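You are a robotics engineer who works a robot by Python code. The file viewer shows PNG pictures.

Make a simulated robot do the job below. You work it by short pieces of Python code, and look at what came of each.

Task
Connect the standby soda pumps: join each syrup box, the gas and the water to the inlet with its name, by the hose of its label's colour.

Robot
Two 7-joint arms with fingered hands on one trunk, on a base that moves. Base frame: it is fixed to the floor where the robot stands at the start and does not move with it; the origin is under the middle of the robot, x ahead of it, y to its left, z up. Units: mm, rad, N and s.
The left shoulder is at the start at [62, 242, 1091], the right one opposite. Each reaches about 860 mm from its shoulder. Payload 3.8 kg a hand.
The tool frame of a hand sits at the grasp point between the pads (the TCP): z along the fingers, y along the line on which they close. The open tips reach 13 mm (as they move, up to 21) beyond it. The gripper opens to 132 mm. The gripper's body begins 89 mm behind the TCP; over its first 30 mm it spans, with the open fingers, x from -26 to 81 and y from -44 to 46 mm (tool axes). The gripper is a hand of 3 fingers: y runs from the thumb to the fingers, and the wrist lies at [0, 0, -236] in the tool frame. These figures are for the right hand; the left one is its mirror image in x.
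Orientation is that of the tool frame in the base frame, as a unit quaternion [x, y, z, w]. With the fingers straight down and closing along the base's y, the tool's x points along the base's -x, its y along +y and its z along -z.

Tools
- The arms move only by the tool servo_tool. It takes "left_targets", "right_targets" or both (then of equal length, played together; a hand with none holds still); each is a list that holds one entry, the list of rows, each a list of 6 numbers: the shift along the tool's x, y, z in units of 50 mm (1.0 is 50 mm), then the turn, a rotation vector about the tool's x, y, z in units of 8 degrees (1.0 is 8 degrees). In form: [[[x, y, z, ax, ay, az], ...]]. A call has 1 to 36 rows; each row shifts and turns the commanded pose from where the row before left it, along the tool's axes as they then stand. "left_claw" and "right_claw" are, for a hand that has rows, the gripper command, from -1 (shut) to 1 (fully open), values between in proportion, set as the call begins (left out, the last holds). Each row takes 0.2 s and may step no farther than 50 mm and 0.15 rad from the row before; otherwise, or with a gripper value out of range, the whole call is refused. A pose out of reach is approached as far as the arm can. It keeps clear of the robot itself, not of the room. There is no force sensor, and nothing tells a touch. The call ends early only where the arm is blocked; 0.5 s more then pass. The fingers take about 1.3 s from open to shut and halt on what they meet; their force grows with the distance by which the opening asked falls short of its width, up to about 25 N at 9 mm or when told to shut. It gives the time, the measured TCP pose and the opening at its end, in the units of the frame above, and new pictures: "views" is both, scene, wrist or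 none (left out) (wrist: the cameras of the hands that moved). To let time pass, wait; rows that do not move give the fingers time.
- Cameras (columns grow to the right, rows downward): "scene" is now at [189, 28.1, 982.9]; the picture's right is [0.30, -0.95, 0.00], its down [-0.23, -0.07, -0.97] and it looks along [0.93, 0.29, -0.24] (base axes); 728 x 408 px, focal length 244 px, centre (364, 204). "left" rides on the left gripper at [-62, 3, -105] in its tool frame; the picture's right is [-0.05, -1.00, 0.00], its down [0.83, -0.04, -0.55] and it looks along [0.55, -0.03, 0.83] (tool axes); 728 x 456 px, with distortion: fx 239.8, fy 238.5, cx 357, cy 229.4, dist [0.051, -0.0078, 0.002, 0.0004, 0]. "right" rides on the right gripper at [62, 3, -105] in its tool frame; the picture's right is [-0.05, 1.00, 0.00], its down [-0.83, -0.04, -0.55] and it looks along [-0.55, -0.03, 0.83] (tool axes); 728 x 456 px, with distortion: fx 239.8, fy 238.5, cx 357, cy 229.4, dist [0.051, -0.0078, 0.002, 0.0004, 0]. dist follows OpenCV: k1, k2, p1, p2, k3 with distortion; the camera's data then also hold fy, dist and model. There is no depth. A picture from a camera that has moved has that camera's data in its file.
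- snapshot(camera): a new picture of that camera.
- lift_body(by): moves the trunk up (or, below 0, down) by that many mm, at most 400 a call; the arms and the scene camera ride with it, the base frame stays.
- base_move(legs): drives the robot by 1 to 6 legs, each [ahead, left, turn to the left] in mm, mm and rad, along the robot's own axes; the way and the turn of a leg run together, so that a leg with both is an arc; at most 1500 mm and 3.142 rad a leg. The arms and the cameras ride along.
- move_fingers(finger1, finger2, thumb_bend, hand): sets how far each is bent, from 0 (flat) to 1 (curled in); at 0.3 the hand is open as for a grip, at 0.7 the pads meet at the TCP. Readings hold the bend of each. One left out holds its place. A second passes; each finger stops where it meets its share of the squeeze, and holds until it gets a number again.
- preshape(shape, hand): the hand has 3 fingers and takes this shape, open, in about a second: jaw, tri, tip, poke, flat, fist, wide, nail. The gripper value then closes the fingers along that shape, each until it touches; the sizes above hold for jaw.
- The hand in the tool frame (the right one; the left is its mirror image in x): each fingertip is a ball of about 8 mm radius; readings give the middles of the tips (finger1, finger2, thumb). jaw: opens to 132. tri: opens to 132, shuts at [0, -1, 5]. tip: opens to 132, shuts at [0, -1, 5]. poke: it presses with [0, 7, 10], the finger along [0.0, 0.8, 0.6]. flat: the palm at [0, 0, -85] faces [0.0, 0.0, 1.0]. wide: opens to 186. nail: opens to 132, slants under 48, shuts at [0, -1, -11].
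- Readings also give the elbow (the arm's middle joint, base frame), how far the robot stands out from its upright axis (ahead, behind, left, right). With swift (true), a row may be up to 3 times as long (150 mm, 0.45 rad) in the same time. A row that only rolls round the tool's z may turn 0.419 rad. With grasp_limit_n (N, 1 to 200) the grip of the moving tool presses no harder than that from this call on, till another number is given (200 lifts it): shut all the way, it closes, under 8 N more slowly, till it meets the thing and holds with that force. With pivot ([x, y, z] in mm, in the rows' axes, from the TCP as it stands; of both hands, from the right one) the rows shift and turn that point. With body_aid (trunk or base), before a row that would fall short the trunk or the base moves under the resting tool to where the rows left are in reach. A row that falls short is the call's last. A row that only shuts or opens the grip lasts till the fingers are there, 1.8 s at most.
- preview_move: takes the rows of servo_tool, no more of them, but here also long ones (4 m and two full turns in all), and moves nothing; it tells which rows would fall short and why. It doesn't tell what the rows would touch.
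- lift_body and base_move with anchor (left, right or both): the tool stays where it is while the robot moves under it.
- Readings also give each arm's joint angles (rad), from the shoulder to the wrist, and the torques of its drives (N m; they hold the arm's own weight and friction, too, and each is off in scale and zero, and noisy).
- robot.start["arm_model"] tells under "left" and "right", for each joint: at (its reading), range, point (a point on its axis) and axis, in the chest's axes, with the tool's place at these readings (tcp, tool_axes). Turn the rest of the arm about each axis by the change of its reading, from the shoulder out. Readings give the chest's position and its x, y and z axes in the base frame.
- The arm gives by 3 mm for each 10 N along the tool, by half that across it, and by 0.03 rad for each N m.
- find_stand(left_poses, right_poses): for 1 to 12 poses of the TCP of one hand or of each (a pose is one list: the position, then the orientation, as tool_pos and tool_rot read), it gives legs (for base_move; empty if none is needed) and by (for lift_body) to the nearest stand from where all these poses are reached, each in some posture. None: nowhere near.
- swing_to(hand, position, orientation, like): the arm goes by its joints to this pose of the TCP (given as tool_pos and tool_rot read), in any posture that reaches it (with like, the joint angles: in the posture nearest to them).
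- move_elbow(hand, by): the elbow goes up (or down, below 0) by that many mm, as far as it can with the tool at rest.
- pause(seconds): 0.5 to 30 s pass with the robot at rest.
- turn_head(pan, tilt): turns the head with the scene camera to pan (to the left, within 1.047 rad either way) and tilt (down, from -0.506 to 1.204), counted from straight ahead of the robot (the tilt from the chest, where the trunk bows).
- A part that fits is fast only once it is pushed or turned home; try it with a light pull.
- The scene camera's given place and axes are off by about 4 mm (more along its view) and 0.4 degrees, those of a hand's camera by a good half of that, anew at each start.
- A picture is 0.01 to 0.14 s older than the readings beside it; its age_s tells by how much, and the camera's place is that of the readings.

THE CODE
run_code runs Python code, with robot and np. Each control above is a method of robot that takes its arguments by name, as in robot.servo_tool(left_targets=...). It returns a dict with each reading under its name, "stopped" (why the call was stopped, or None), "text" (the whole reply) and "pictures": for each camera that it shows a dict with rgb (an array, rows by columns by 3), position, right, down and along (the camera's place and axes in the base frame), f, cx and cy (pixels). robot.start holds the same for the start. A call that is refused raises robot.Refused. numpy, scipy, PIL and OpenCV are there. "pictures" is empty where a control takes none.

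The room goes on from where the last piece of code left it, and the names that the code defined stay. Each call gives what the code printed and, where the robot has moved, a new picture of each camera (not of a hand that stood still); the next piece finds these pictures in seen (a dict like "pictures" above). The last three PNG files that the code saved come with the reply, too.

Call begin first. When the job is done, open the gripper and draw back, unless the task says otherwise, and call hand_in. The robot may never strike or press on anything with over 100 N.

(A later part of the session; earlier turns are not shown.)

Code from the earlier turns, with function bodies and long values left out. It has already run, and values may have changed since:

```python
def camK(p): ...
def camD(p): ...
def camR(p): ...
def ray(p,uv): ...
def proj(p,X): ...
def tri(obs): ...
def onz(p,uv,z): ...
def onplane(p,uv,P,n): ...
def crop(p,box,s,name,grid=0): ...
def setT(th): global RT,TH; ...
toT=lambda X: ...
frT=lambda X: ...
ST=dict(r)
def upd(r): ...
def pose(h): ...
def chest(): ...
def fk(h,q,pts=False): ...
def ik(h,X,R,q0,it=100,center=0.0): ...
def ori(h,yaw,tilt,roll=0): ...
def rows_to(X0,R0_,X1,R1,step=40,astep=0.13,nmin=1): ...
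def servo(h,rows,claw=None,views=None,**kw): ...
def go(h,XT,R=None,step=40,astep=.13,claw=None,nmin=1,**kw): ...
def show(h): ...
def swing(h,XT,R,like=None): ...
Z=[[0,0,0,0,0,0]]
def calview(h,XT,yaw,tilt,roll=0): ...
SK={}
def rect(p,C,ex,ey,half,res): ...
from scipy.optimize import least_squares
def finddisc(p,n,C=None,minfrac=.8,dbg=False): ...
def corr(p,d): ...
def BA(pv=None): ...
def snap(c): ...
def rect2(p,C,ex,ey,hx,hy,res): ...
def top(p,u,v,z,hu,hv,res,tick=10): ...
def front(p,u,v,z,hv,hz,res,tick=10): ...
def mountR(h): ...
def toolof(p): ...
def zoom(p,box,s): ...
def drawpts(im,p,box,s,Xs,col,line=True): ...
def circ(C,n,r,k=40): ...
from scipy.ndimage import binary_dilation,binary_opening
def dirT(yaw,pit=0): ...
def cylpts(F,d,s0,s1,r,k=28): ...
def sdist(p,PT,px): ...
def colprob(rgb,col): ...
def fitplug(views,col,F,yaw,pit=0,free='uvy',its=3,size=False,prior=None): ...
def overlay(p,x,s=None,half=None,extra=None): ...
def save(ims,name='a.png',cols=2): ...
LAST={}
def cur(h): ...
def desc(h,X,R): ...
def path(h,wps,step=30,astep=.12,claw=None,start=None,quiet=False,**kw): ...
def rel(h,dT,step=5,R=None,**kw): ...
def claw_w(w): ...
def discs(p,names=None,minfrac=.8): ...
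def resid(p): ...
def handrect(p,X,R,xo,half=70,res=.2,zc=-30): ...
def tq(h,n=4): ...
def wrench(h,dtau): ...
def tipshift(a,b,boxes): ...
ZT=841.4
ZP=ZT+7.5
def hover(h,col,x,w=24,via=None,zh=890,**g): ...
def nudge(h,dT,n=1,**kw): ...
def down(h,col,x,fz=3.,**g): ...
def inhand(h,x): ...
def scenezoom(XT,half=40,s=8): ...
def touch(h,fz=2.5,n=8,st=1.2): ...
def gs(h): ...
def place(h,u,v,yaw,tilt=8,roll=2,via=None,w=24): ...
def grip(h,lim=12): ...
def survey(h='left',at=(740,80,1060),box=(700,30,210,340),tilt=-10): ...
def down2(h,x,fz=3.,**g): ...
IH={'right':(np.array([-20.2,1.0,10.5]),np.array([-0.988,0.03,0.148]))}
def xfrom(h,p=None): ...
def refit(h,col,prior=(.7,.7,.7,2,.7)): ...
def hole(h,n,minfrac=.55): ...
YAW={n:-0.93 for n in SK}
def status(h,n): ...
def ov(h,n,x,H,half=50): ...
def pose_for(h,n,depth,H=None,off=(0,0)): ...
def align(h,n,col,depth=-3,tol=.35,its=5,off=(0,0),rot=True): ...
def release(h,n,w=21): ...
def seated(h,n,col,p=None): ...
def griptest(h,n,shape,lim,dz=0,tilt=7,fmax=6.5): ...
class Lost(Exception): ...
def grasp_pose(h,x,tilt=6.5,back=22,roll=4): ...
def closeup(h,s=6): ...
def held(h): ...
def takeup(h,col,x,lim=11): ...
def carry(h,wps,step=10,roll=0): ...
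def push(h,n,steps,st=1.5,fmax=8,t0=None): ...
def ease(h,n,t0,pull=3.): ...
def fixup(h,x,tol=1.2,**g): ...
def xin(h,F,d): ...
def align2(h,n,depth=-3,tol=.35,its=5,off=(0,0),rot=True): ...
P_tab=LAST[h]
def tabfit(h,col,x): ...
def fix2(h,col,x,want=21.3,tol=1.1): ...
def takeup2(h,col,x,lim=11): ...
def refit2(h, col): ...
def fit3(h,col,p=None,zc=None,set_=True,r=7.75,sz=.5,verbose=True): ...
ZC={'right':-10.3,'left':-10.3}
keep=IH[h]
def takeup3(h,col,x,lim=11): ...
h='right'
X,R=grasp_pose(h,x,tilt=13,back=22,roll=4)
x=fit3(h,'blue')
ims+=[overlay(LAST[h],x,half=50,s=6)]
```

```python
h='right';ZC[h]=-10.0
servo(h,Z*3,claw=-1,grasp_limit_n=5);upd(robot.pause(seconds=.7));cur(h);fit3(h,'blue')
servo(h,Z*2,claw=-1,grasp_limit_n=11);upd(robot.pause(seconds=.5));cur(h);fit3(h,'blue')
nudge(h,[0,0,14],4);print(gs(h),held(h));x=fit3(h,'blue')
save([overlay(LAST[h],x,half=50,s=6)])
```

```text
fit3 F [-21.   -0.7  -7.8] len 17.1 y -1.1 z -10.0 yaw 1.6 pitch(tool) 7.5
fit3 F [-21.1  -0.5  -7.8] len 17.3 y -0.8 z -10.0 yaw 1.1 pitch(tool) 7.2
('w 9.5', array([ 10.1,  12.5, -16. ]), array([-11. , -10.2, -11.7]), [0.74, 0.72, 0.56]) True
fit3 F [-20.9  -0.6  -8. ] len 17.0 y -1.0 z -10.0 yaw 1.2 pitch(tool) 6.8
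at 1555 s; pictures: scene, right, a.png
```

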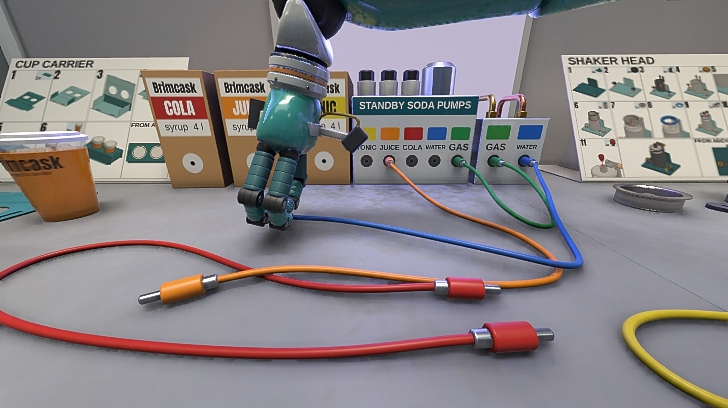

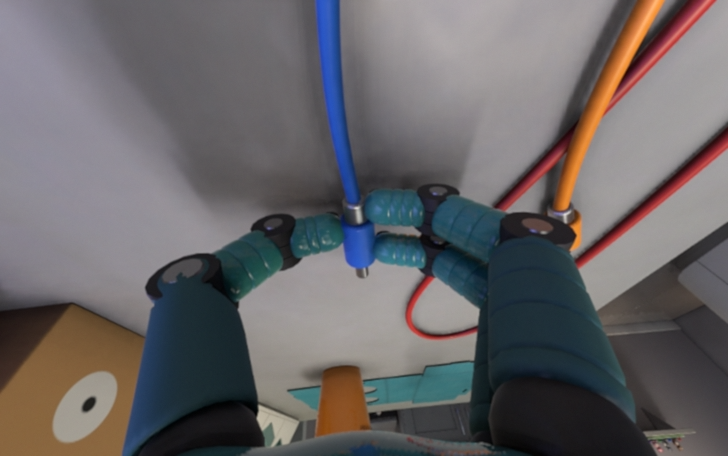

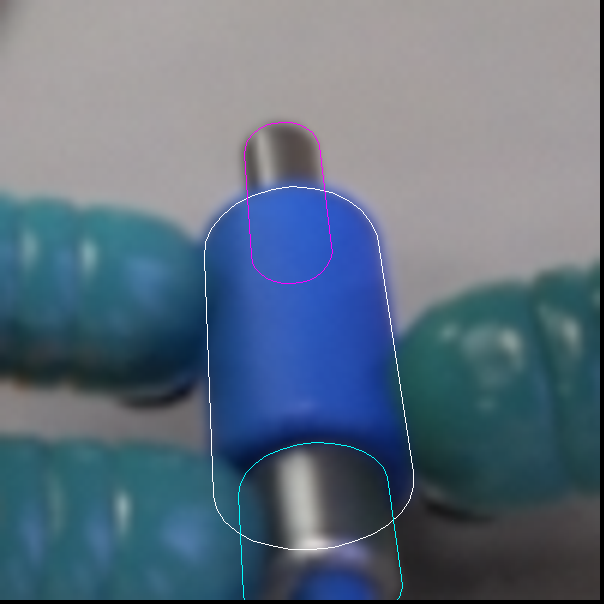

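```python
h='right';n='pW'
try:
    ims=carry(h,[([722,60,885],70,9,2),([760,-20,900],45,7,0),([795,-90,912],20,7,0),([815,-143,905],0,7,-8),([846,-141,885],-1,7,-15)],step=14)
    x=fit3(h,'blue');x,H,ax,lat=status(h,n)
    save([ov(h,n,x,H)])
except Lost: print('lost')
```

```text
right T [722.9  60.9 886.5] yaw 70.0 tilt 9.0 roll 1.9 w 9.5 [ 10.1  12.5 -16. ]
right T [761.3 -20.6 897.6] yaw 44.9 tilt 6.9 roll 0.1 w 9.5 [ 10.1  12.5 -16. ]
right T [792.6 -88.7 914.5] yaw 19.9 tilt 7.1 roll 0.1 w 9.1 [  8.5  12.5 -15.2]
right T [ 814.  -146.7  905.4] yaw 1.1 tilt 6.9 roll -8.1 w 8.7 [  8.6  12.5 -15.2]
right T [ 847.2 -141.1  883.4] yaw 0.6 tilt 6.9 roll -14.9 w 8.8 [  8.6  12.5 -15.8]
fit3 F [-20.7  -0.7  -7.8] len 16.9 y -1.1 z -10.0 yaw 1.4 pitch(tool) 7.5
pW depth -26.8  dv 4.1 dz 3.0  yaw 0.9 pitch -0.7  hole-SK [-0.  -1.  -1.2]
at 1565 s; pictures: scene, right, a.png
```

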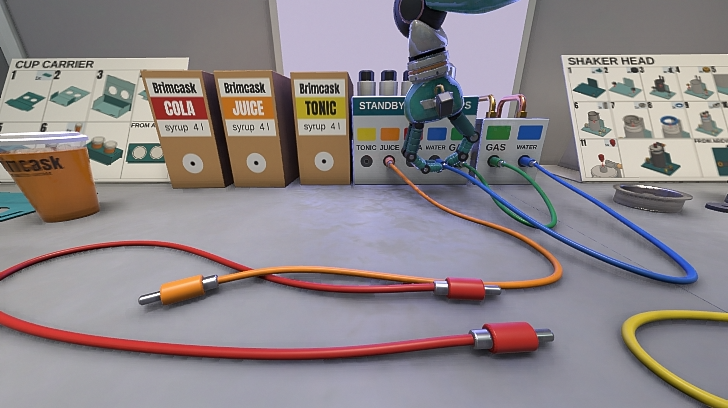

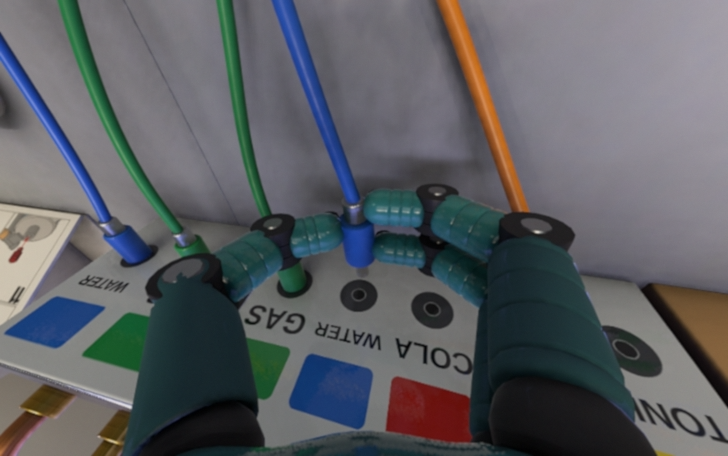

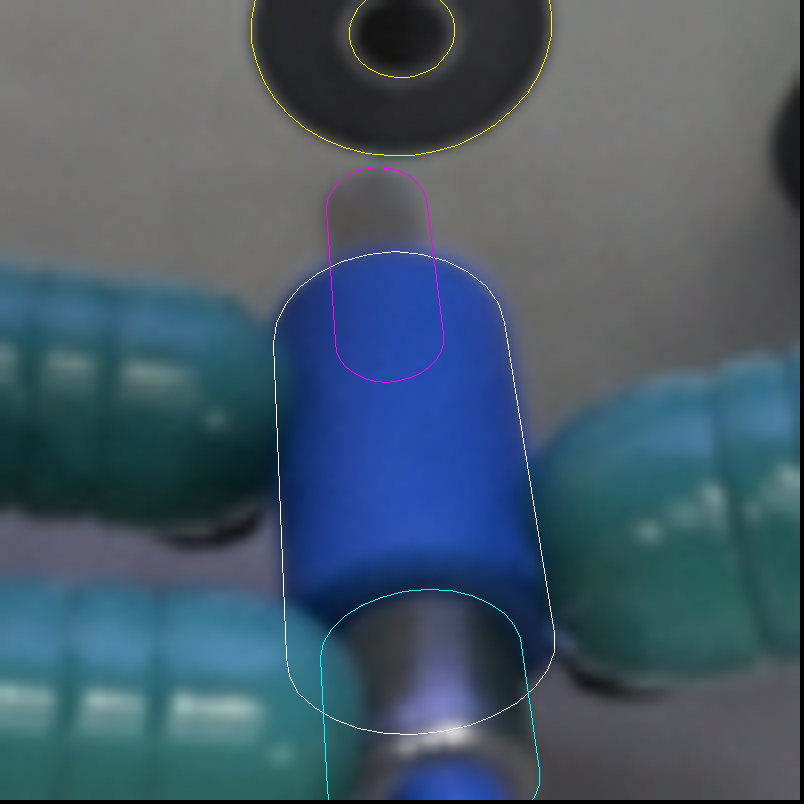

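```python
h='right';n='pW'
path(h,[([848,-143,883],ori(h,-1,7,-19),4)],astep=.04)
fit3(h,'blue')
x,H,ax,lat=align2(h,n,depth=-4);fit3(h,'blue');x,H,ax,lat=status(h,n)
print(desc(h,*toolof(LAST[h])))
save([ov(h,n,x,H),scenezoom(SK[n]+[-25,0,10],40,10)])
```

```text
right T [ 848.1 -141.   884.3] yaw 1.1 tilt 6.9 roll -19.1 w 8.8 err [0.1 2.  1.3] q [2.066, 0.703, -1.609, 1.251, 1.525, -1.58, -0.592]
fit3 F [-20.7  -0.7  -7.8] len 16.8 y -1.1 z -10.0 yaw 1.3 pitch(tool) 7.4
pW depth -26.0  dv 3.4 dz 3.2  yaw 0.8 pitch -0.6  hole-SK [-0.   0.5 -0.5]
pW depth -4.6  dv -0.3 dz -0.4  yaw 0.3 pitch -0.2  hole-SK [-0.   1.2  1.1]
pW depth -4.6  dv -0.3 dz -0.4  yaw 0.3 pitch -0.2  hole-SK [0.  1.2 1.1]
pW depth -5.2  dv -0.2 dz 0.9  yaw 0.3 pitch -0.3  hole-SK [-0.  -0.6 -0.3]
pW depth -3.5  dv -0.2 dz 0.2  yaw 0.4 pitch -0.3  hole-SK [-0.  -0.2 -0.9]
fit3 F [-20.8  -0.1  -7.9] len 16.9 y -0.9 z -10.0 yaw 2.9 pitch(tool) 6.8
pW depth -3.5  dv 0.8 dz 0.2  yaw 2.1 pitch -0.3  hole-SK [-0.  -0.2 -0.9]
right T [ 870.5 -145.4  880.8] yaw 0.7 tilt 7.1 roll -19.0 w 8.8
at 1571 s; pictures: scene, right, a.png
```

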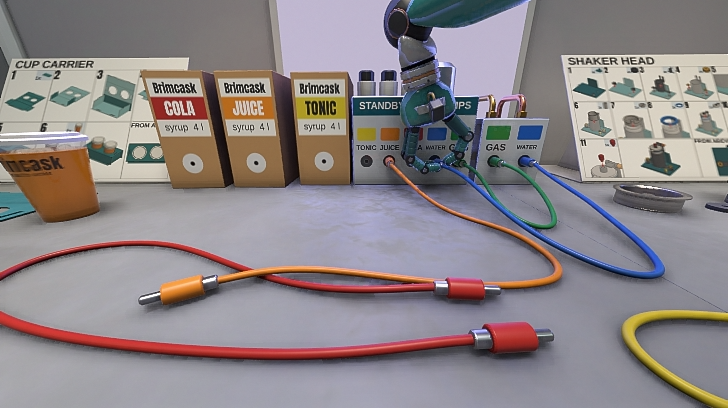

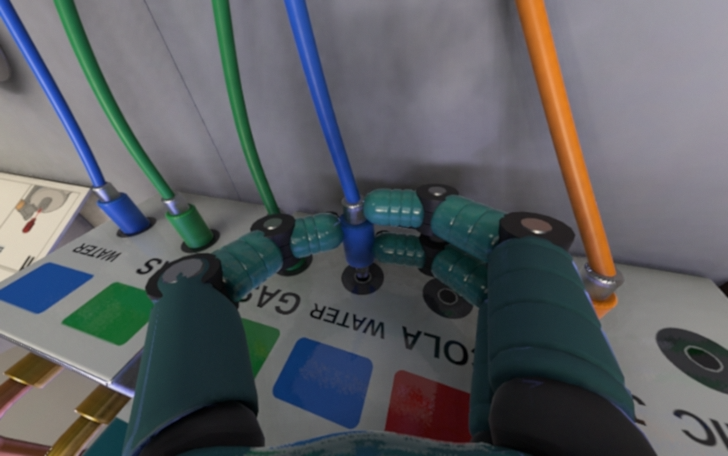

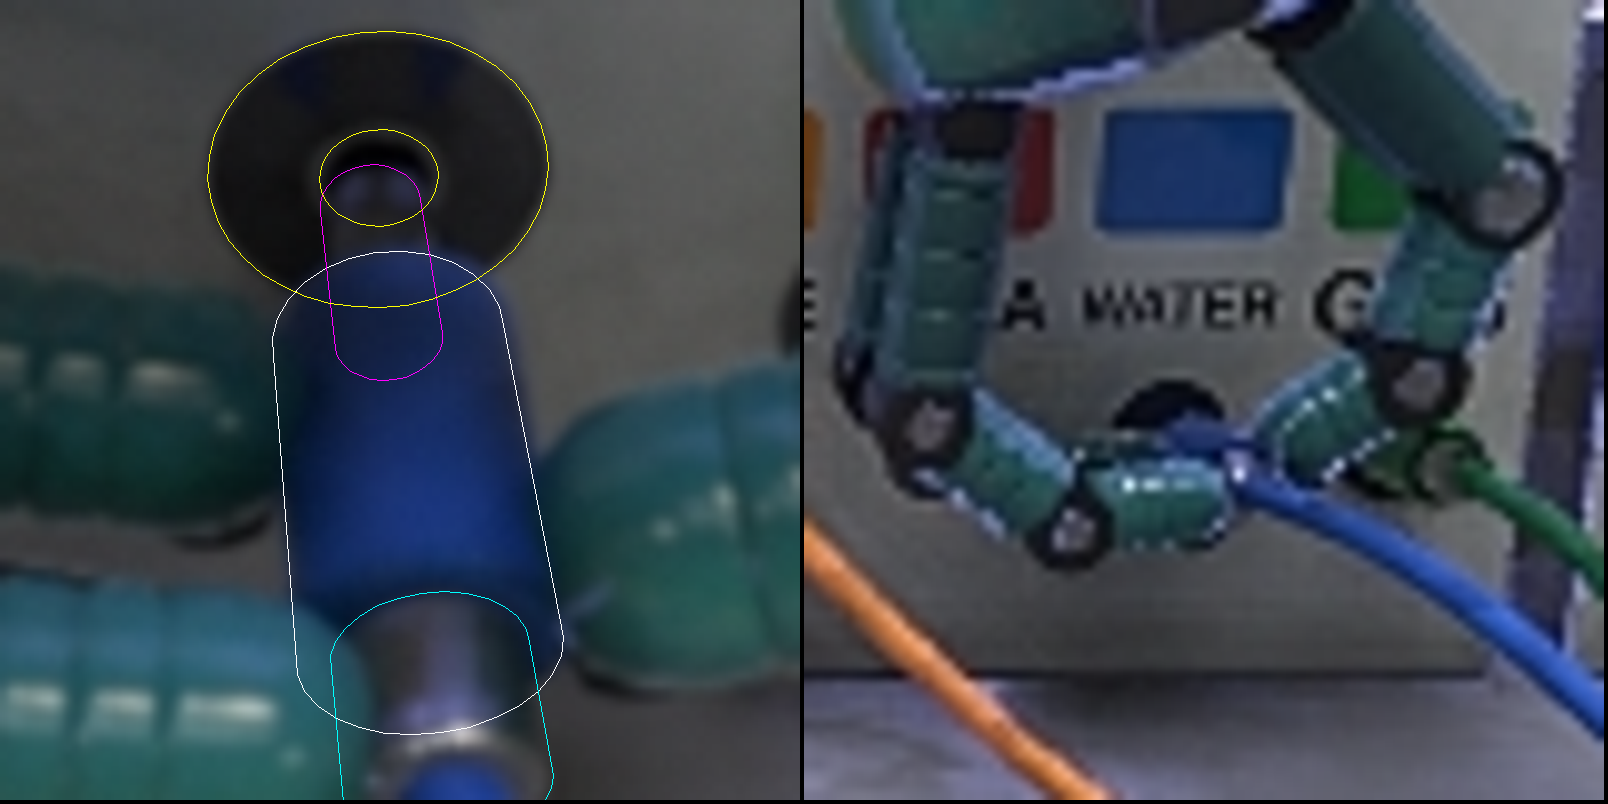

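```python
h='right';n='pW'
servo(h,Z*2,claw=-1,grasp_limit_n=15);upd(robot.pause(seconds=.5));cur(h)
ims,t0=push(h,n,9,st=1.2,fmax=5.5)
save(ims,cols=5)
```

```text
e [-3.6  1.7 -0.5] F [ 0.1  0.1 -0.2] [  9.3  12.2 -15.8]
  e [-2.1  1.3 -2.9] F [ 0.   0.1 -0.3] [  9.3  12.2 -15.8]
  e [-0.2  2.5 -2.1] F [ 0.1  0.4 -0.1] [  9.3  12.2 -15.8]
  e [ 1.1  1.6 -1.6] F [ 0.   0.2 -0.2] [  9.5  12.2 -15.8]
  e [ 0.9  1.7 -1.2] F [-0.9 -0.2  0.1] [  9.5  12.2 -15.8]
  e [2.4 1.4 0.1] F [-0.6 -1.1  0.5] [  9.5  12.2 -15.8]
  e [ 1.6  1.6 -0.3] F [-2.5 -0.6  0.2] [  8.5  12.2 -15.8]
  e [ 4.3  1.6 -1.7] F [-4.  -0.4 -0.1] [  9.3  12.2 -15.8]
  e [ 4.6  1.5 -1.6] F [-5.  -0.3  0.2] [  9.3  12.2 -15.8]
at 1592 s; pictures: scene, right, a.png
```

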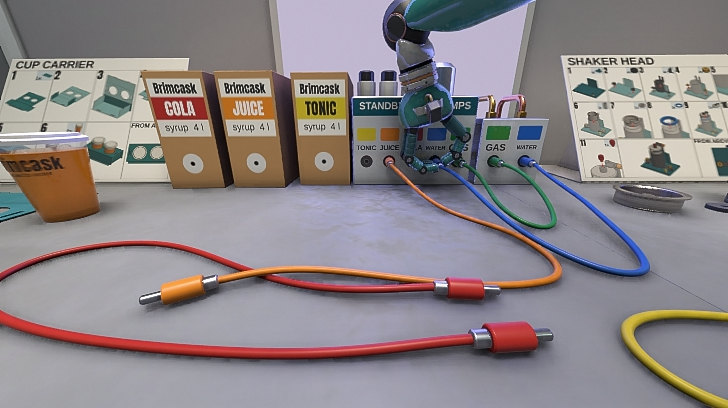

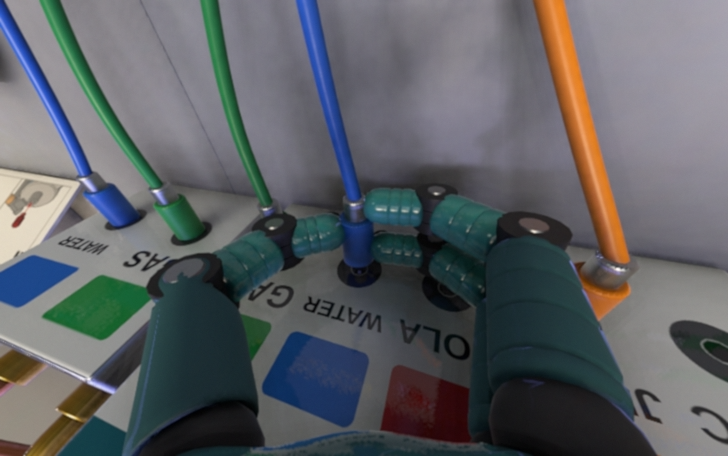

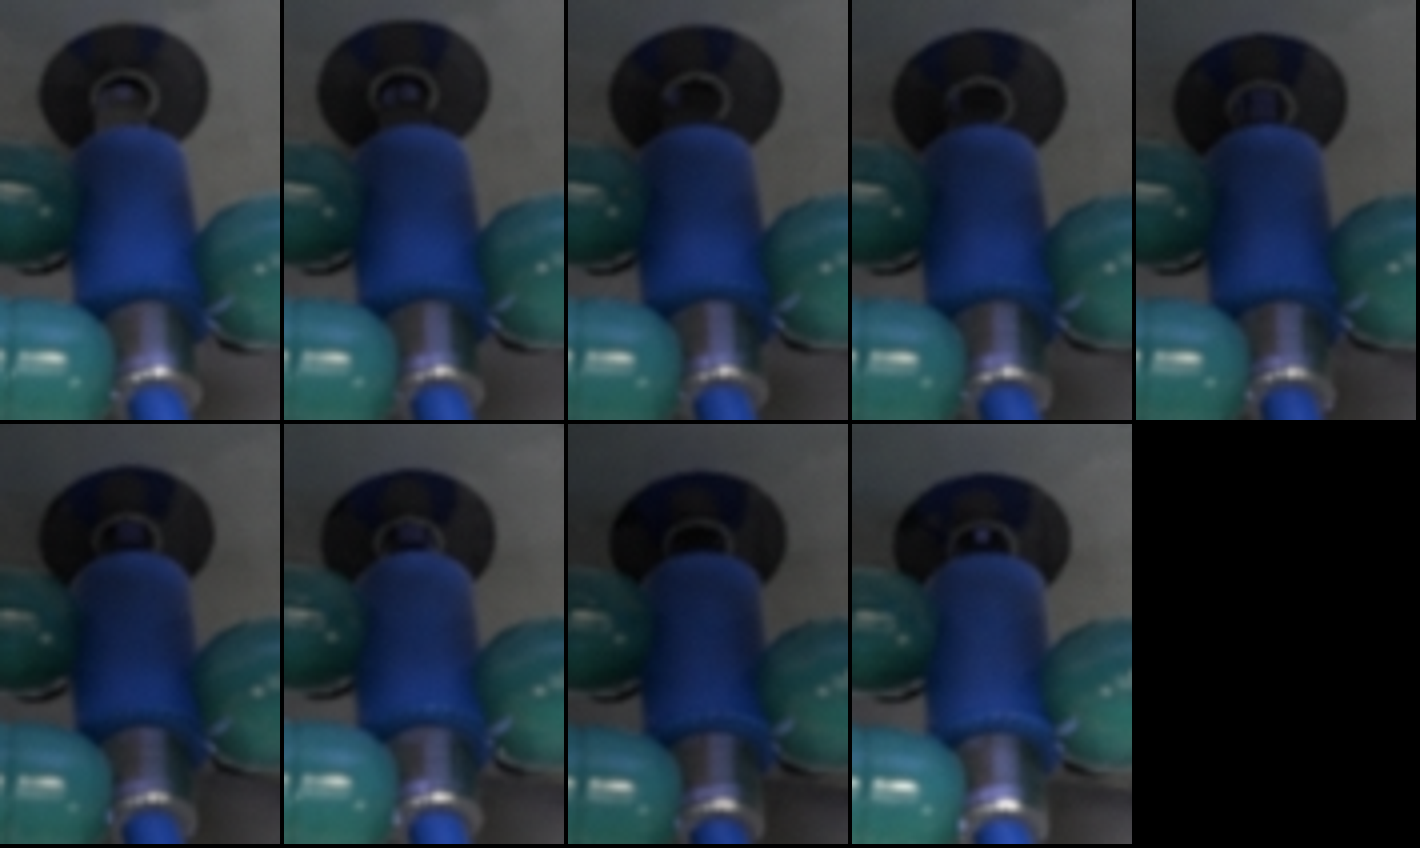

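```python
h='right';n='pW'
ims,t0=push(h,n,16,fmax=16.5,t0=t0)
save(ims,cols=6)
```

```text
e [ 6.3  1.4 -2. ] F [-3.9 -0.3  0.2] [  9.3  11.3 -15.8]
  e [ 8.7  2.4 -0.8] F [-6.1 -0.6  0.4] [  9.3  11.3 -15.8]
  e [ 7.7  2.9 -0.2] F [-7.5 -0.5  0.1] [  9.3  11.3 -15.8]
  e [ 8.2  2.8 -0.6] F [-9.5  0.1  1.3] [  9.3  11.3 -15.8]
  e [ 9.5  1.8 -2.3] F [-11.7   0.    1.9] [  9.3  11.3 -15.8]
  e [11.9  2.2 -0.7] F [-13.4   0.1   1.8] [  9.3  12.2 -15.8]
  e [12.4  2.4 -0.5] F [-11.   -0.    0.6] [  9.3  12.2 -15.8]
  e [13.2  2.5 -1.3] F [-11.3   0.8   0.6] [  9.3  12.2 -15.8]
  e [13.4  2.7 -1.3] F [-13.3  -0.7   0.7] [  9.3  12.2 -15.8]
  e [15.3  1.8 -0. ] F [-17.8  -0.    1. ] [  9.3  10.8 -15.8]
at 1612 s; pictures: scene, right, a.png
```

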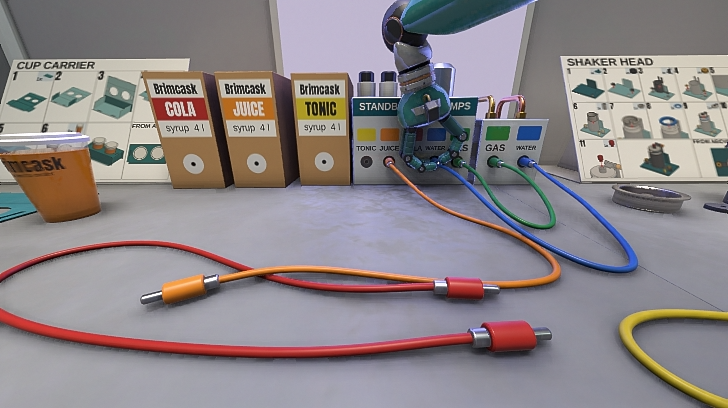

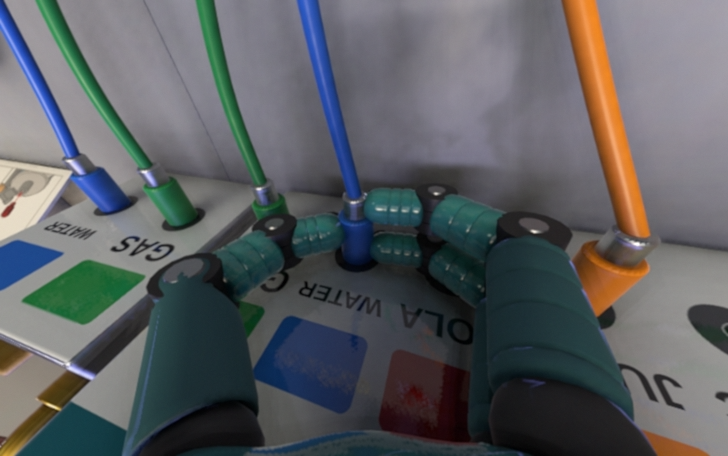

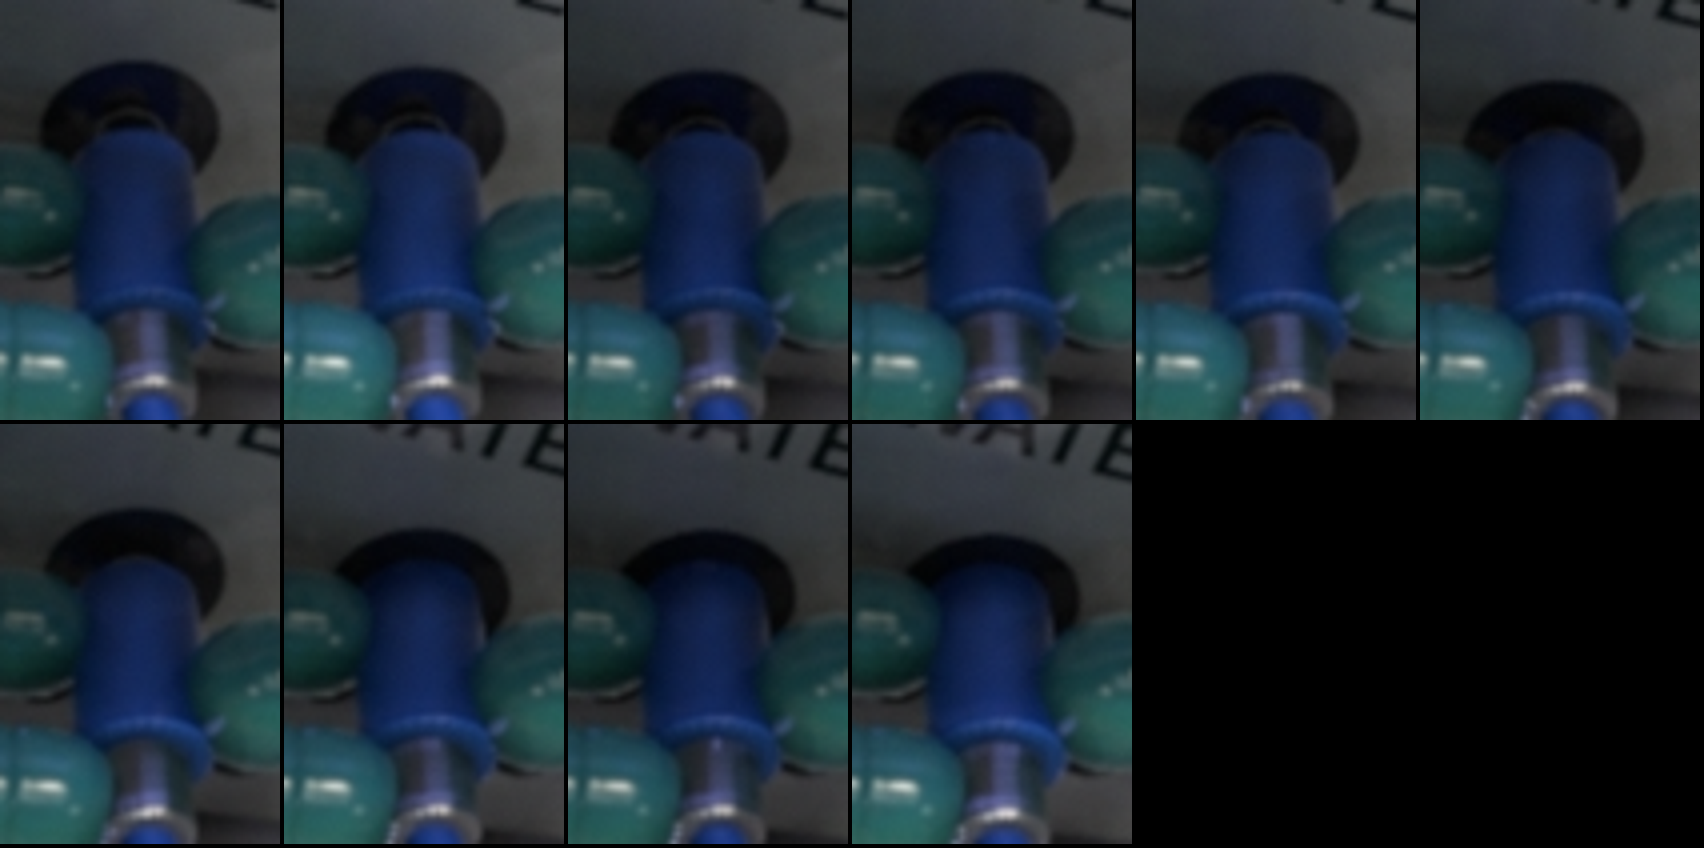

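```python
def release2(h,n,w=21):
    servo(h,Z*3,claw=claw_w(w));upd(robot.pause(seconds=.6));cur(h);print(gs(h))
    up=-toT(toolof(LAST[h])[1][:,2]);up[0]=0;up/=np.linalg.norm(up)
    nudge(h,up*6+[-2,0,0],2);nudge(h,up*24+[-10,0,0],4);nudge(h,[-25,0,10],3)
h='right';n='pW'
ease(h,n,t0);release2(h,n)
im=seated(h,n,'blue')
path(h,[([790,-140,960],ori(h,0,0)),([670,-60,1060],ori(h,0,-10))],claw=1,quiet=True)
save([im],'b.png')
save([top(LAST[h],690,-80,ZP,240,380,.48,50)])
```

```text
e [15.3  1.2  0.1] F [-17.8  -0.3   1. ]
  e [15.   1.1  0.1] F [-11.7   0.3   1.9]
  e [13.9  1.8 -1.8] F [-6.6  0.8  1.6]
  e [13.5  1.7 -1.8] F [0.6 0.6 2.2]
  e [14.7  1.2 -1. ] F [2.9 0.3 2.1]
('w 20.6', array([ 18.8,  18.6, -20. ]), array([ -9.6, -10.1, -12.6]), [0.69, 0.69, 0.53])
pW disc True front face - socket [ 3.5 -0.4  0. ]
at 1633 s; pictures: scene, right, b.png, a.png
```

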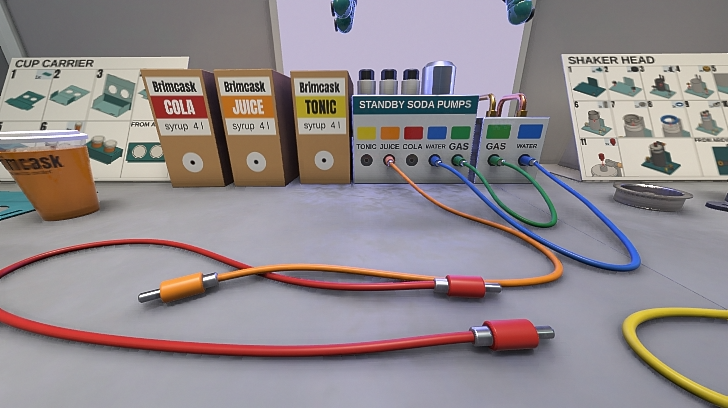

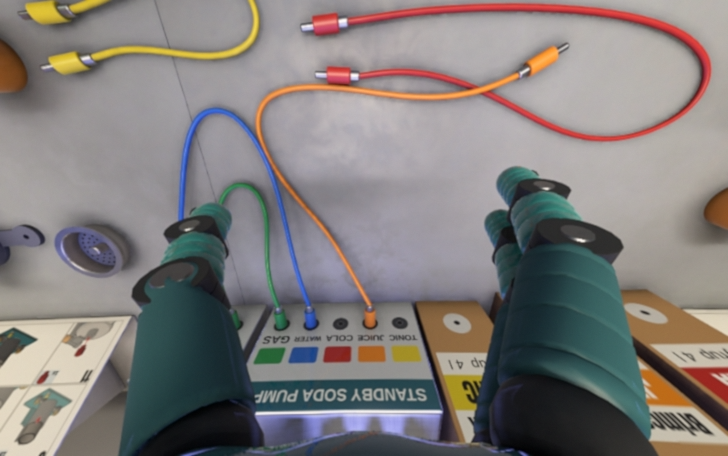

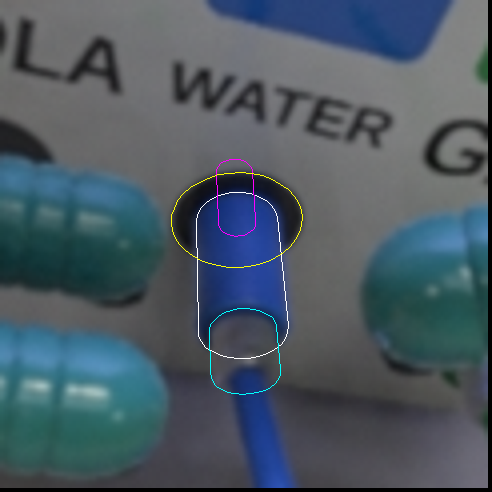

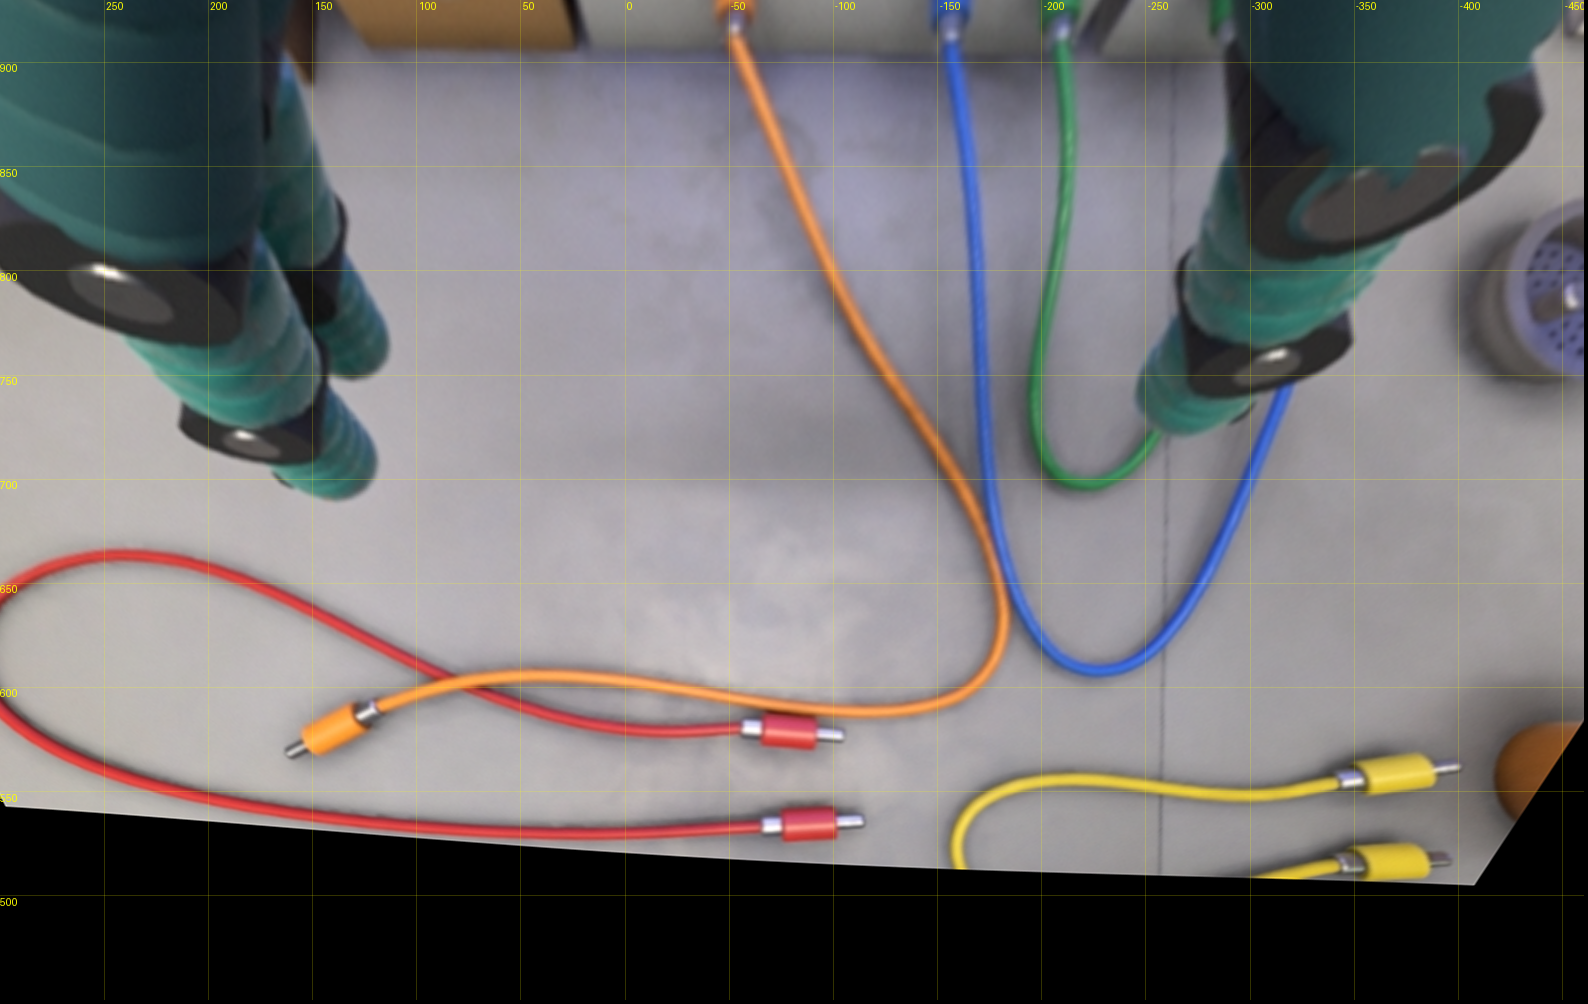

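```python
xo=fitplug([LAST['right']],'orange',[572,152,ZP],115);print(xo[:5])
path('right',[([620,-330,1100],ori('right',0,5))],claw=claw_w(24),quiet=True)
h='left'
X0,R0=cur(h);print(desc(h,X0,R0),ST['left_joint angles'])
print(robot.start['arm_model']['left'])
def prev(h,wps):
    X0,R0=cur(h);rows=[]
    for X,R in wps:
        rows+=rows_to(X0,R0,frT(X),R,60,.25);X0,R0=frT(X),R
    r=robot.preview_move(**{h+'_targets':[rows]});print(len(rows),r['text'][:700])
X,R=grasp_pose(h,xo)
prev(h,[([600,250,1000],ori(h,60,6)),(X+[0,0,100],R),(X,R)])
```

```text
[574.362 149.803 848.9   117.63    0.   ]
left T [ 618.7  439.8 1101. ] yaw 0.3 tilt 10.3 roll 0.2 w 23.6 [2.037, 2.026, -1.119, 1.927, 1.953, -1.785, -1.11]
{'at': [0.53459, 2.4096, 0.91054, 1.89019, -0.3728, 1.91969, -0.47525], 'range': [[-1.15192, 2.96706], [-0.40143, 2.56563], [-2.56563, 2.56563], [0.03491, 2.51327], [-2.86234, 2.86234], [-2.00713, 2.00713], [-3.00197, 3.00197]], 'point': [[20.0, 173.9, 0.0], [30.4, 242.1, 2.7], [5.1, 308.8, 68.0], [-48.5, 445.1, 242.3], [-29.8, 378.8, 314.4], [21.8, 209.8, 412.9], [44.0, 209.8, 362.6]], 'axis': [[0.0, -0.9553, -0.2955], [0.8604, -0.1506, 0.4868], [0.2614, -0.6895, -0.6754], [0.9478, 0.3156, 0.0447], [-0.2552, 0.8354, -0.4868], [0.8132, 0.4578, 0.3594], [-0.4043, 0.0003, 0.9146]], 'slides': [False, False, False, False, False, False, False], 'tcp': [117.4, 209.7, 196.8], 'tool_axes': [[-0.9146, -0.0003, -0.4043], [-0.0001, 1.0, -0.0004], [0.4043, -0.0003, -0.9146]]}
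12 every row is in reach
left fingertips at the last pose, as now bent (base frame): [[539.0, 310.0, 847.0], [522.0, 327.0, 850.0], [502.0, 289.0, 847.0]]
at 1636 s; pictures: scene, right
```

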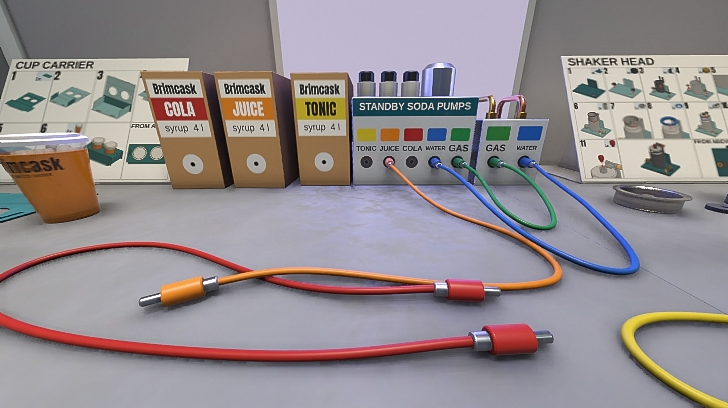

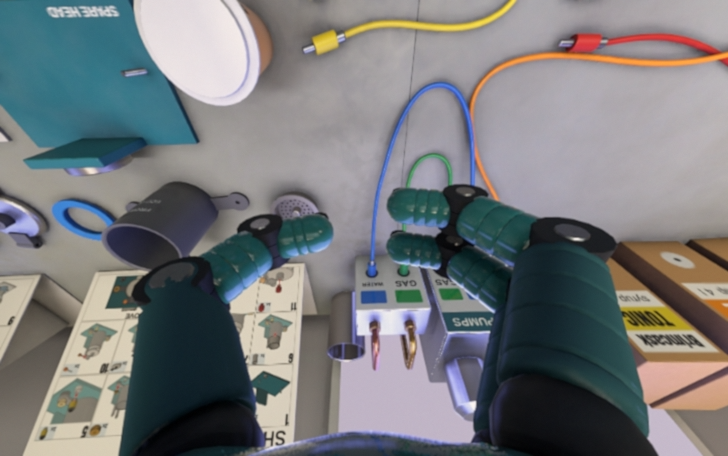

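```python
h='left'
ims=[]
path(h,[([660,280,1050],ori(h,0,8)),([790,206,930],ori(h,0,8))],claw=1)
p=LAST[h];ims.append(top(p,880,206,ZT,50,210,.25,10))
for n in ('tonic','juice','cola'):
    try: print(n,(hole(h,n)-SK[n]).round(1))
    except Exception as e: print(n,e)
ims.append(front(p,897,206,920,210,85,.25,20))
save(ims,cols=1)
```

```text
left T [791.3 204.3 928.8] yaw 0.2 tilt 7.9 roll -0.4 w 131.7 err [ 1.3 -1.7 -1.2] q [1.904, 1.176, -1.297, 1.705, 1.604, -1.499, -0.604]
no disc
tonic [0. 0. 0.]
juice [-0.   1.1  0.4]
no disc
cola [0. 0. 0.]
at 1640 s; pictures: scene, left, a.png
```

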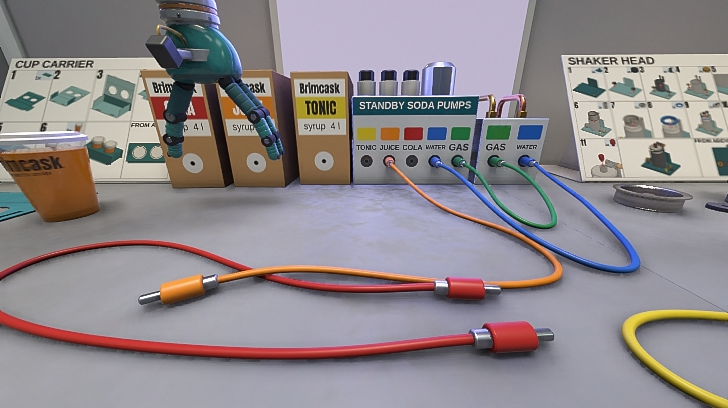

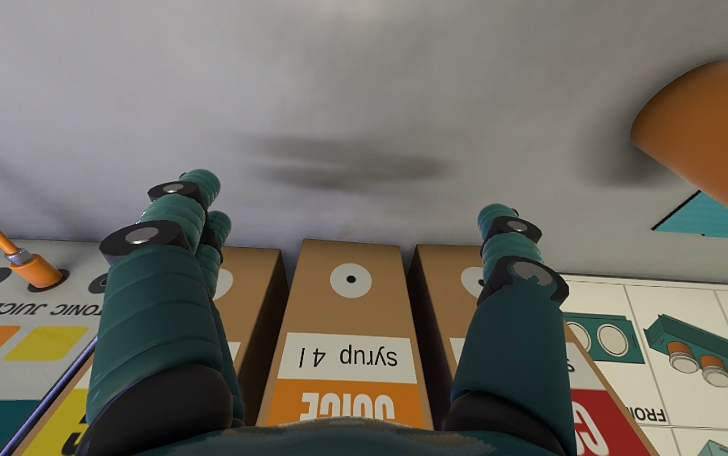

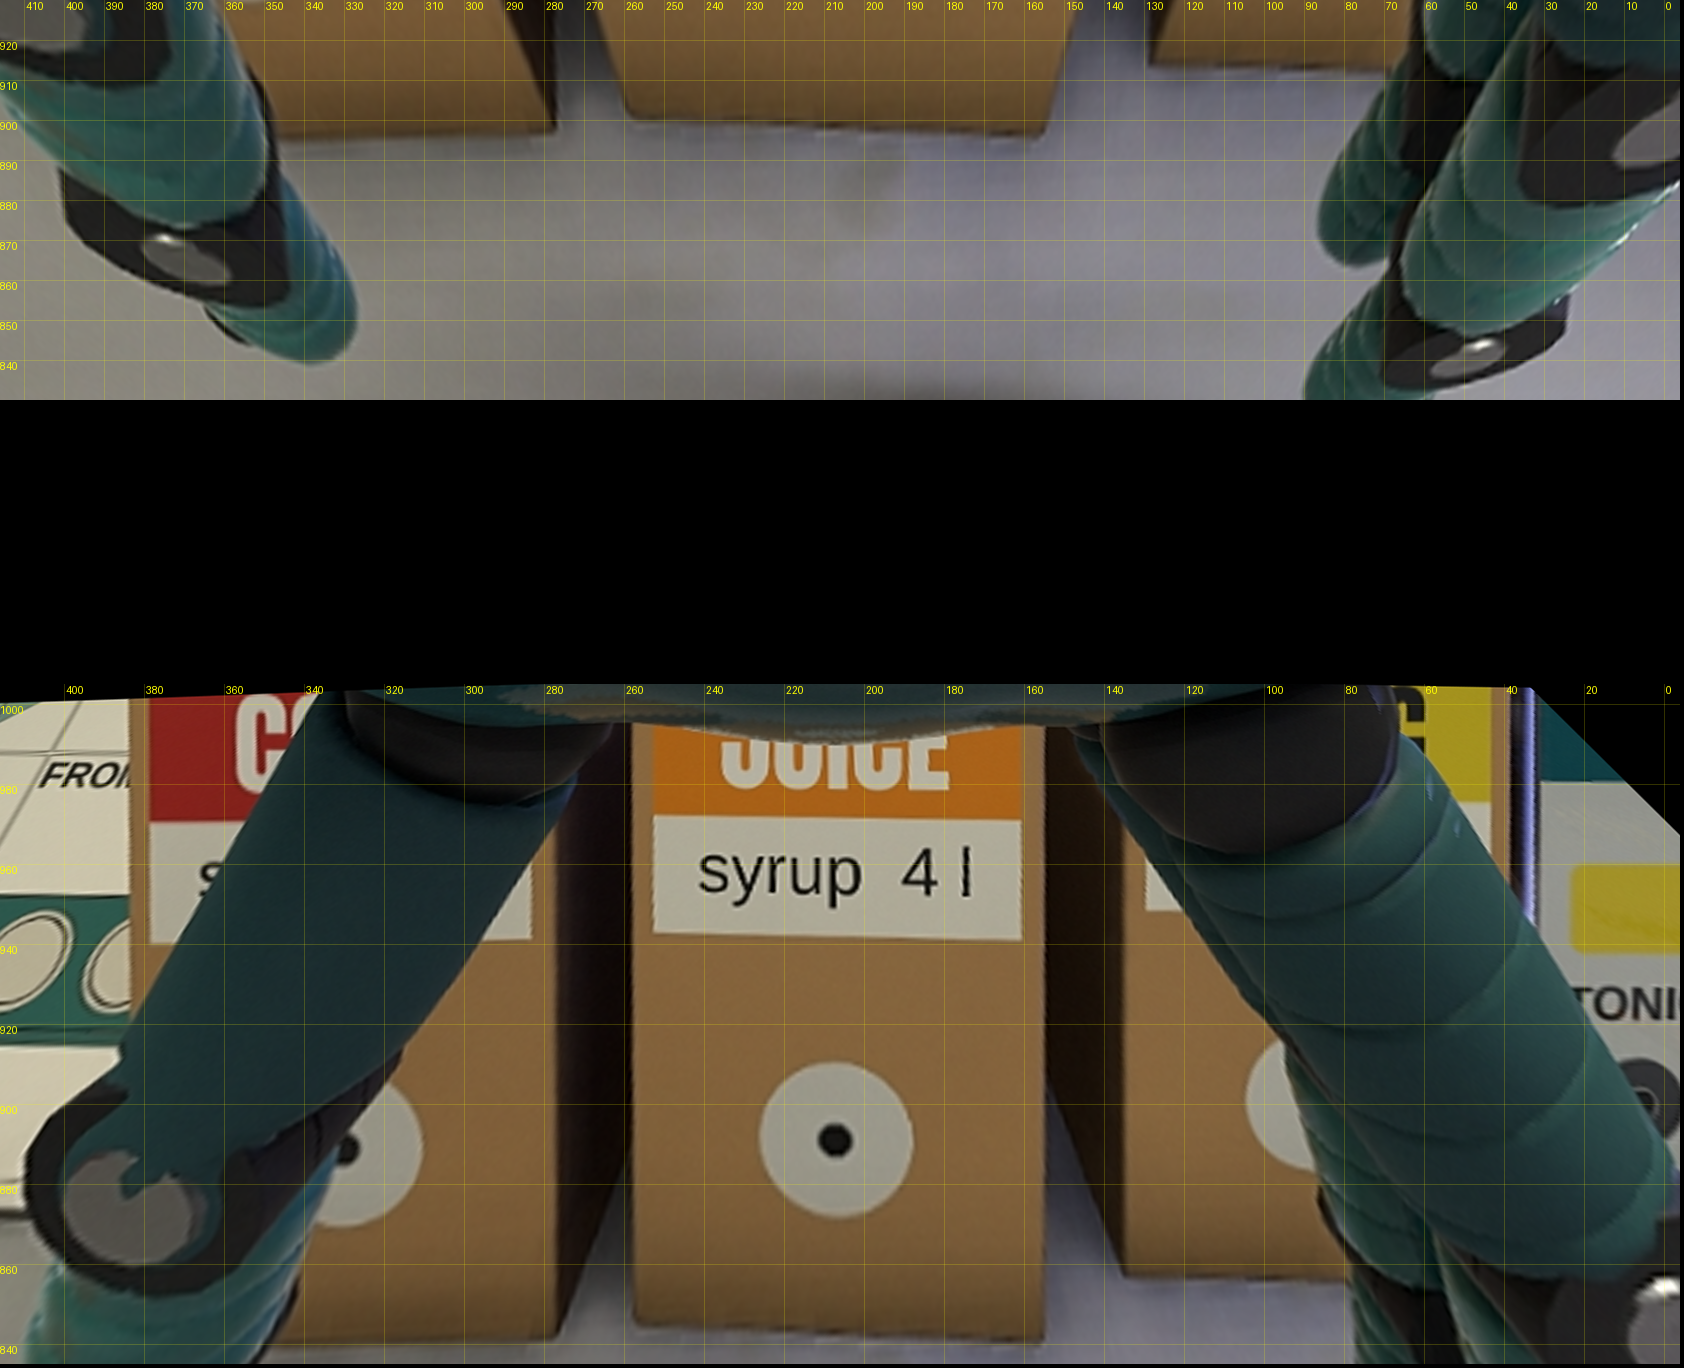

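```python
YAW['juice']=-2.2;YAW['cola']=1.6;YAW['tonic']=-1.5
h='left';G8=dict(tilt=8,back=22,roll=4)
path(h,[([700,200,980],ori(h,30,8))],claw=claw_w(24),quiet=True)
print(ST['left_shape'])
x=hover(h,'orange',xo,w=23,zh=875,via=[([620,160,980],ori(h,80,8))],**G8)
print(ST['left_joint angles'])
save([overlay(LAST[h],x),closeup(h,4),top(LAST[h],580,135,ZP-4,80,80,.25)],cols=3)
```

```text
nail
left T [586.5 134.  875. ] yaw 118.2 tilt 7.9 roll 4.1 w 22.8 err [ 1.9  1.9 -0. ] q [2.039, 1.056, -1.513, 2.3, 1.665, -1.496, 2.159]
plug [570.1 152.  848.9 118.    0. ]
[2.039, 1.056, -1.513, 2.3, 1.665, -1.496, 2.159]
at 1647 s; pictures: scene, left, a.png
```

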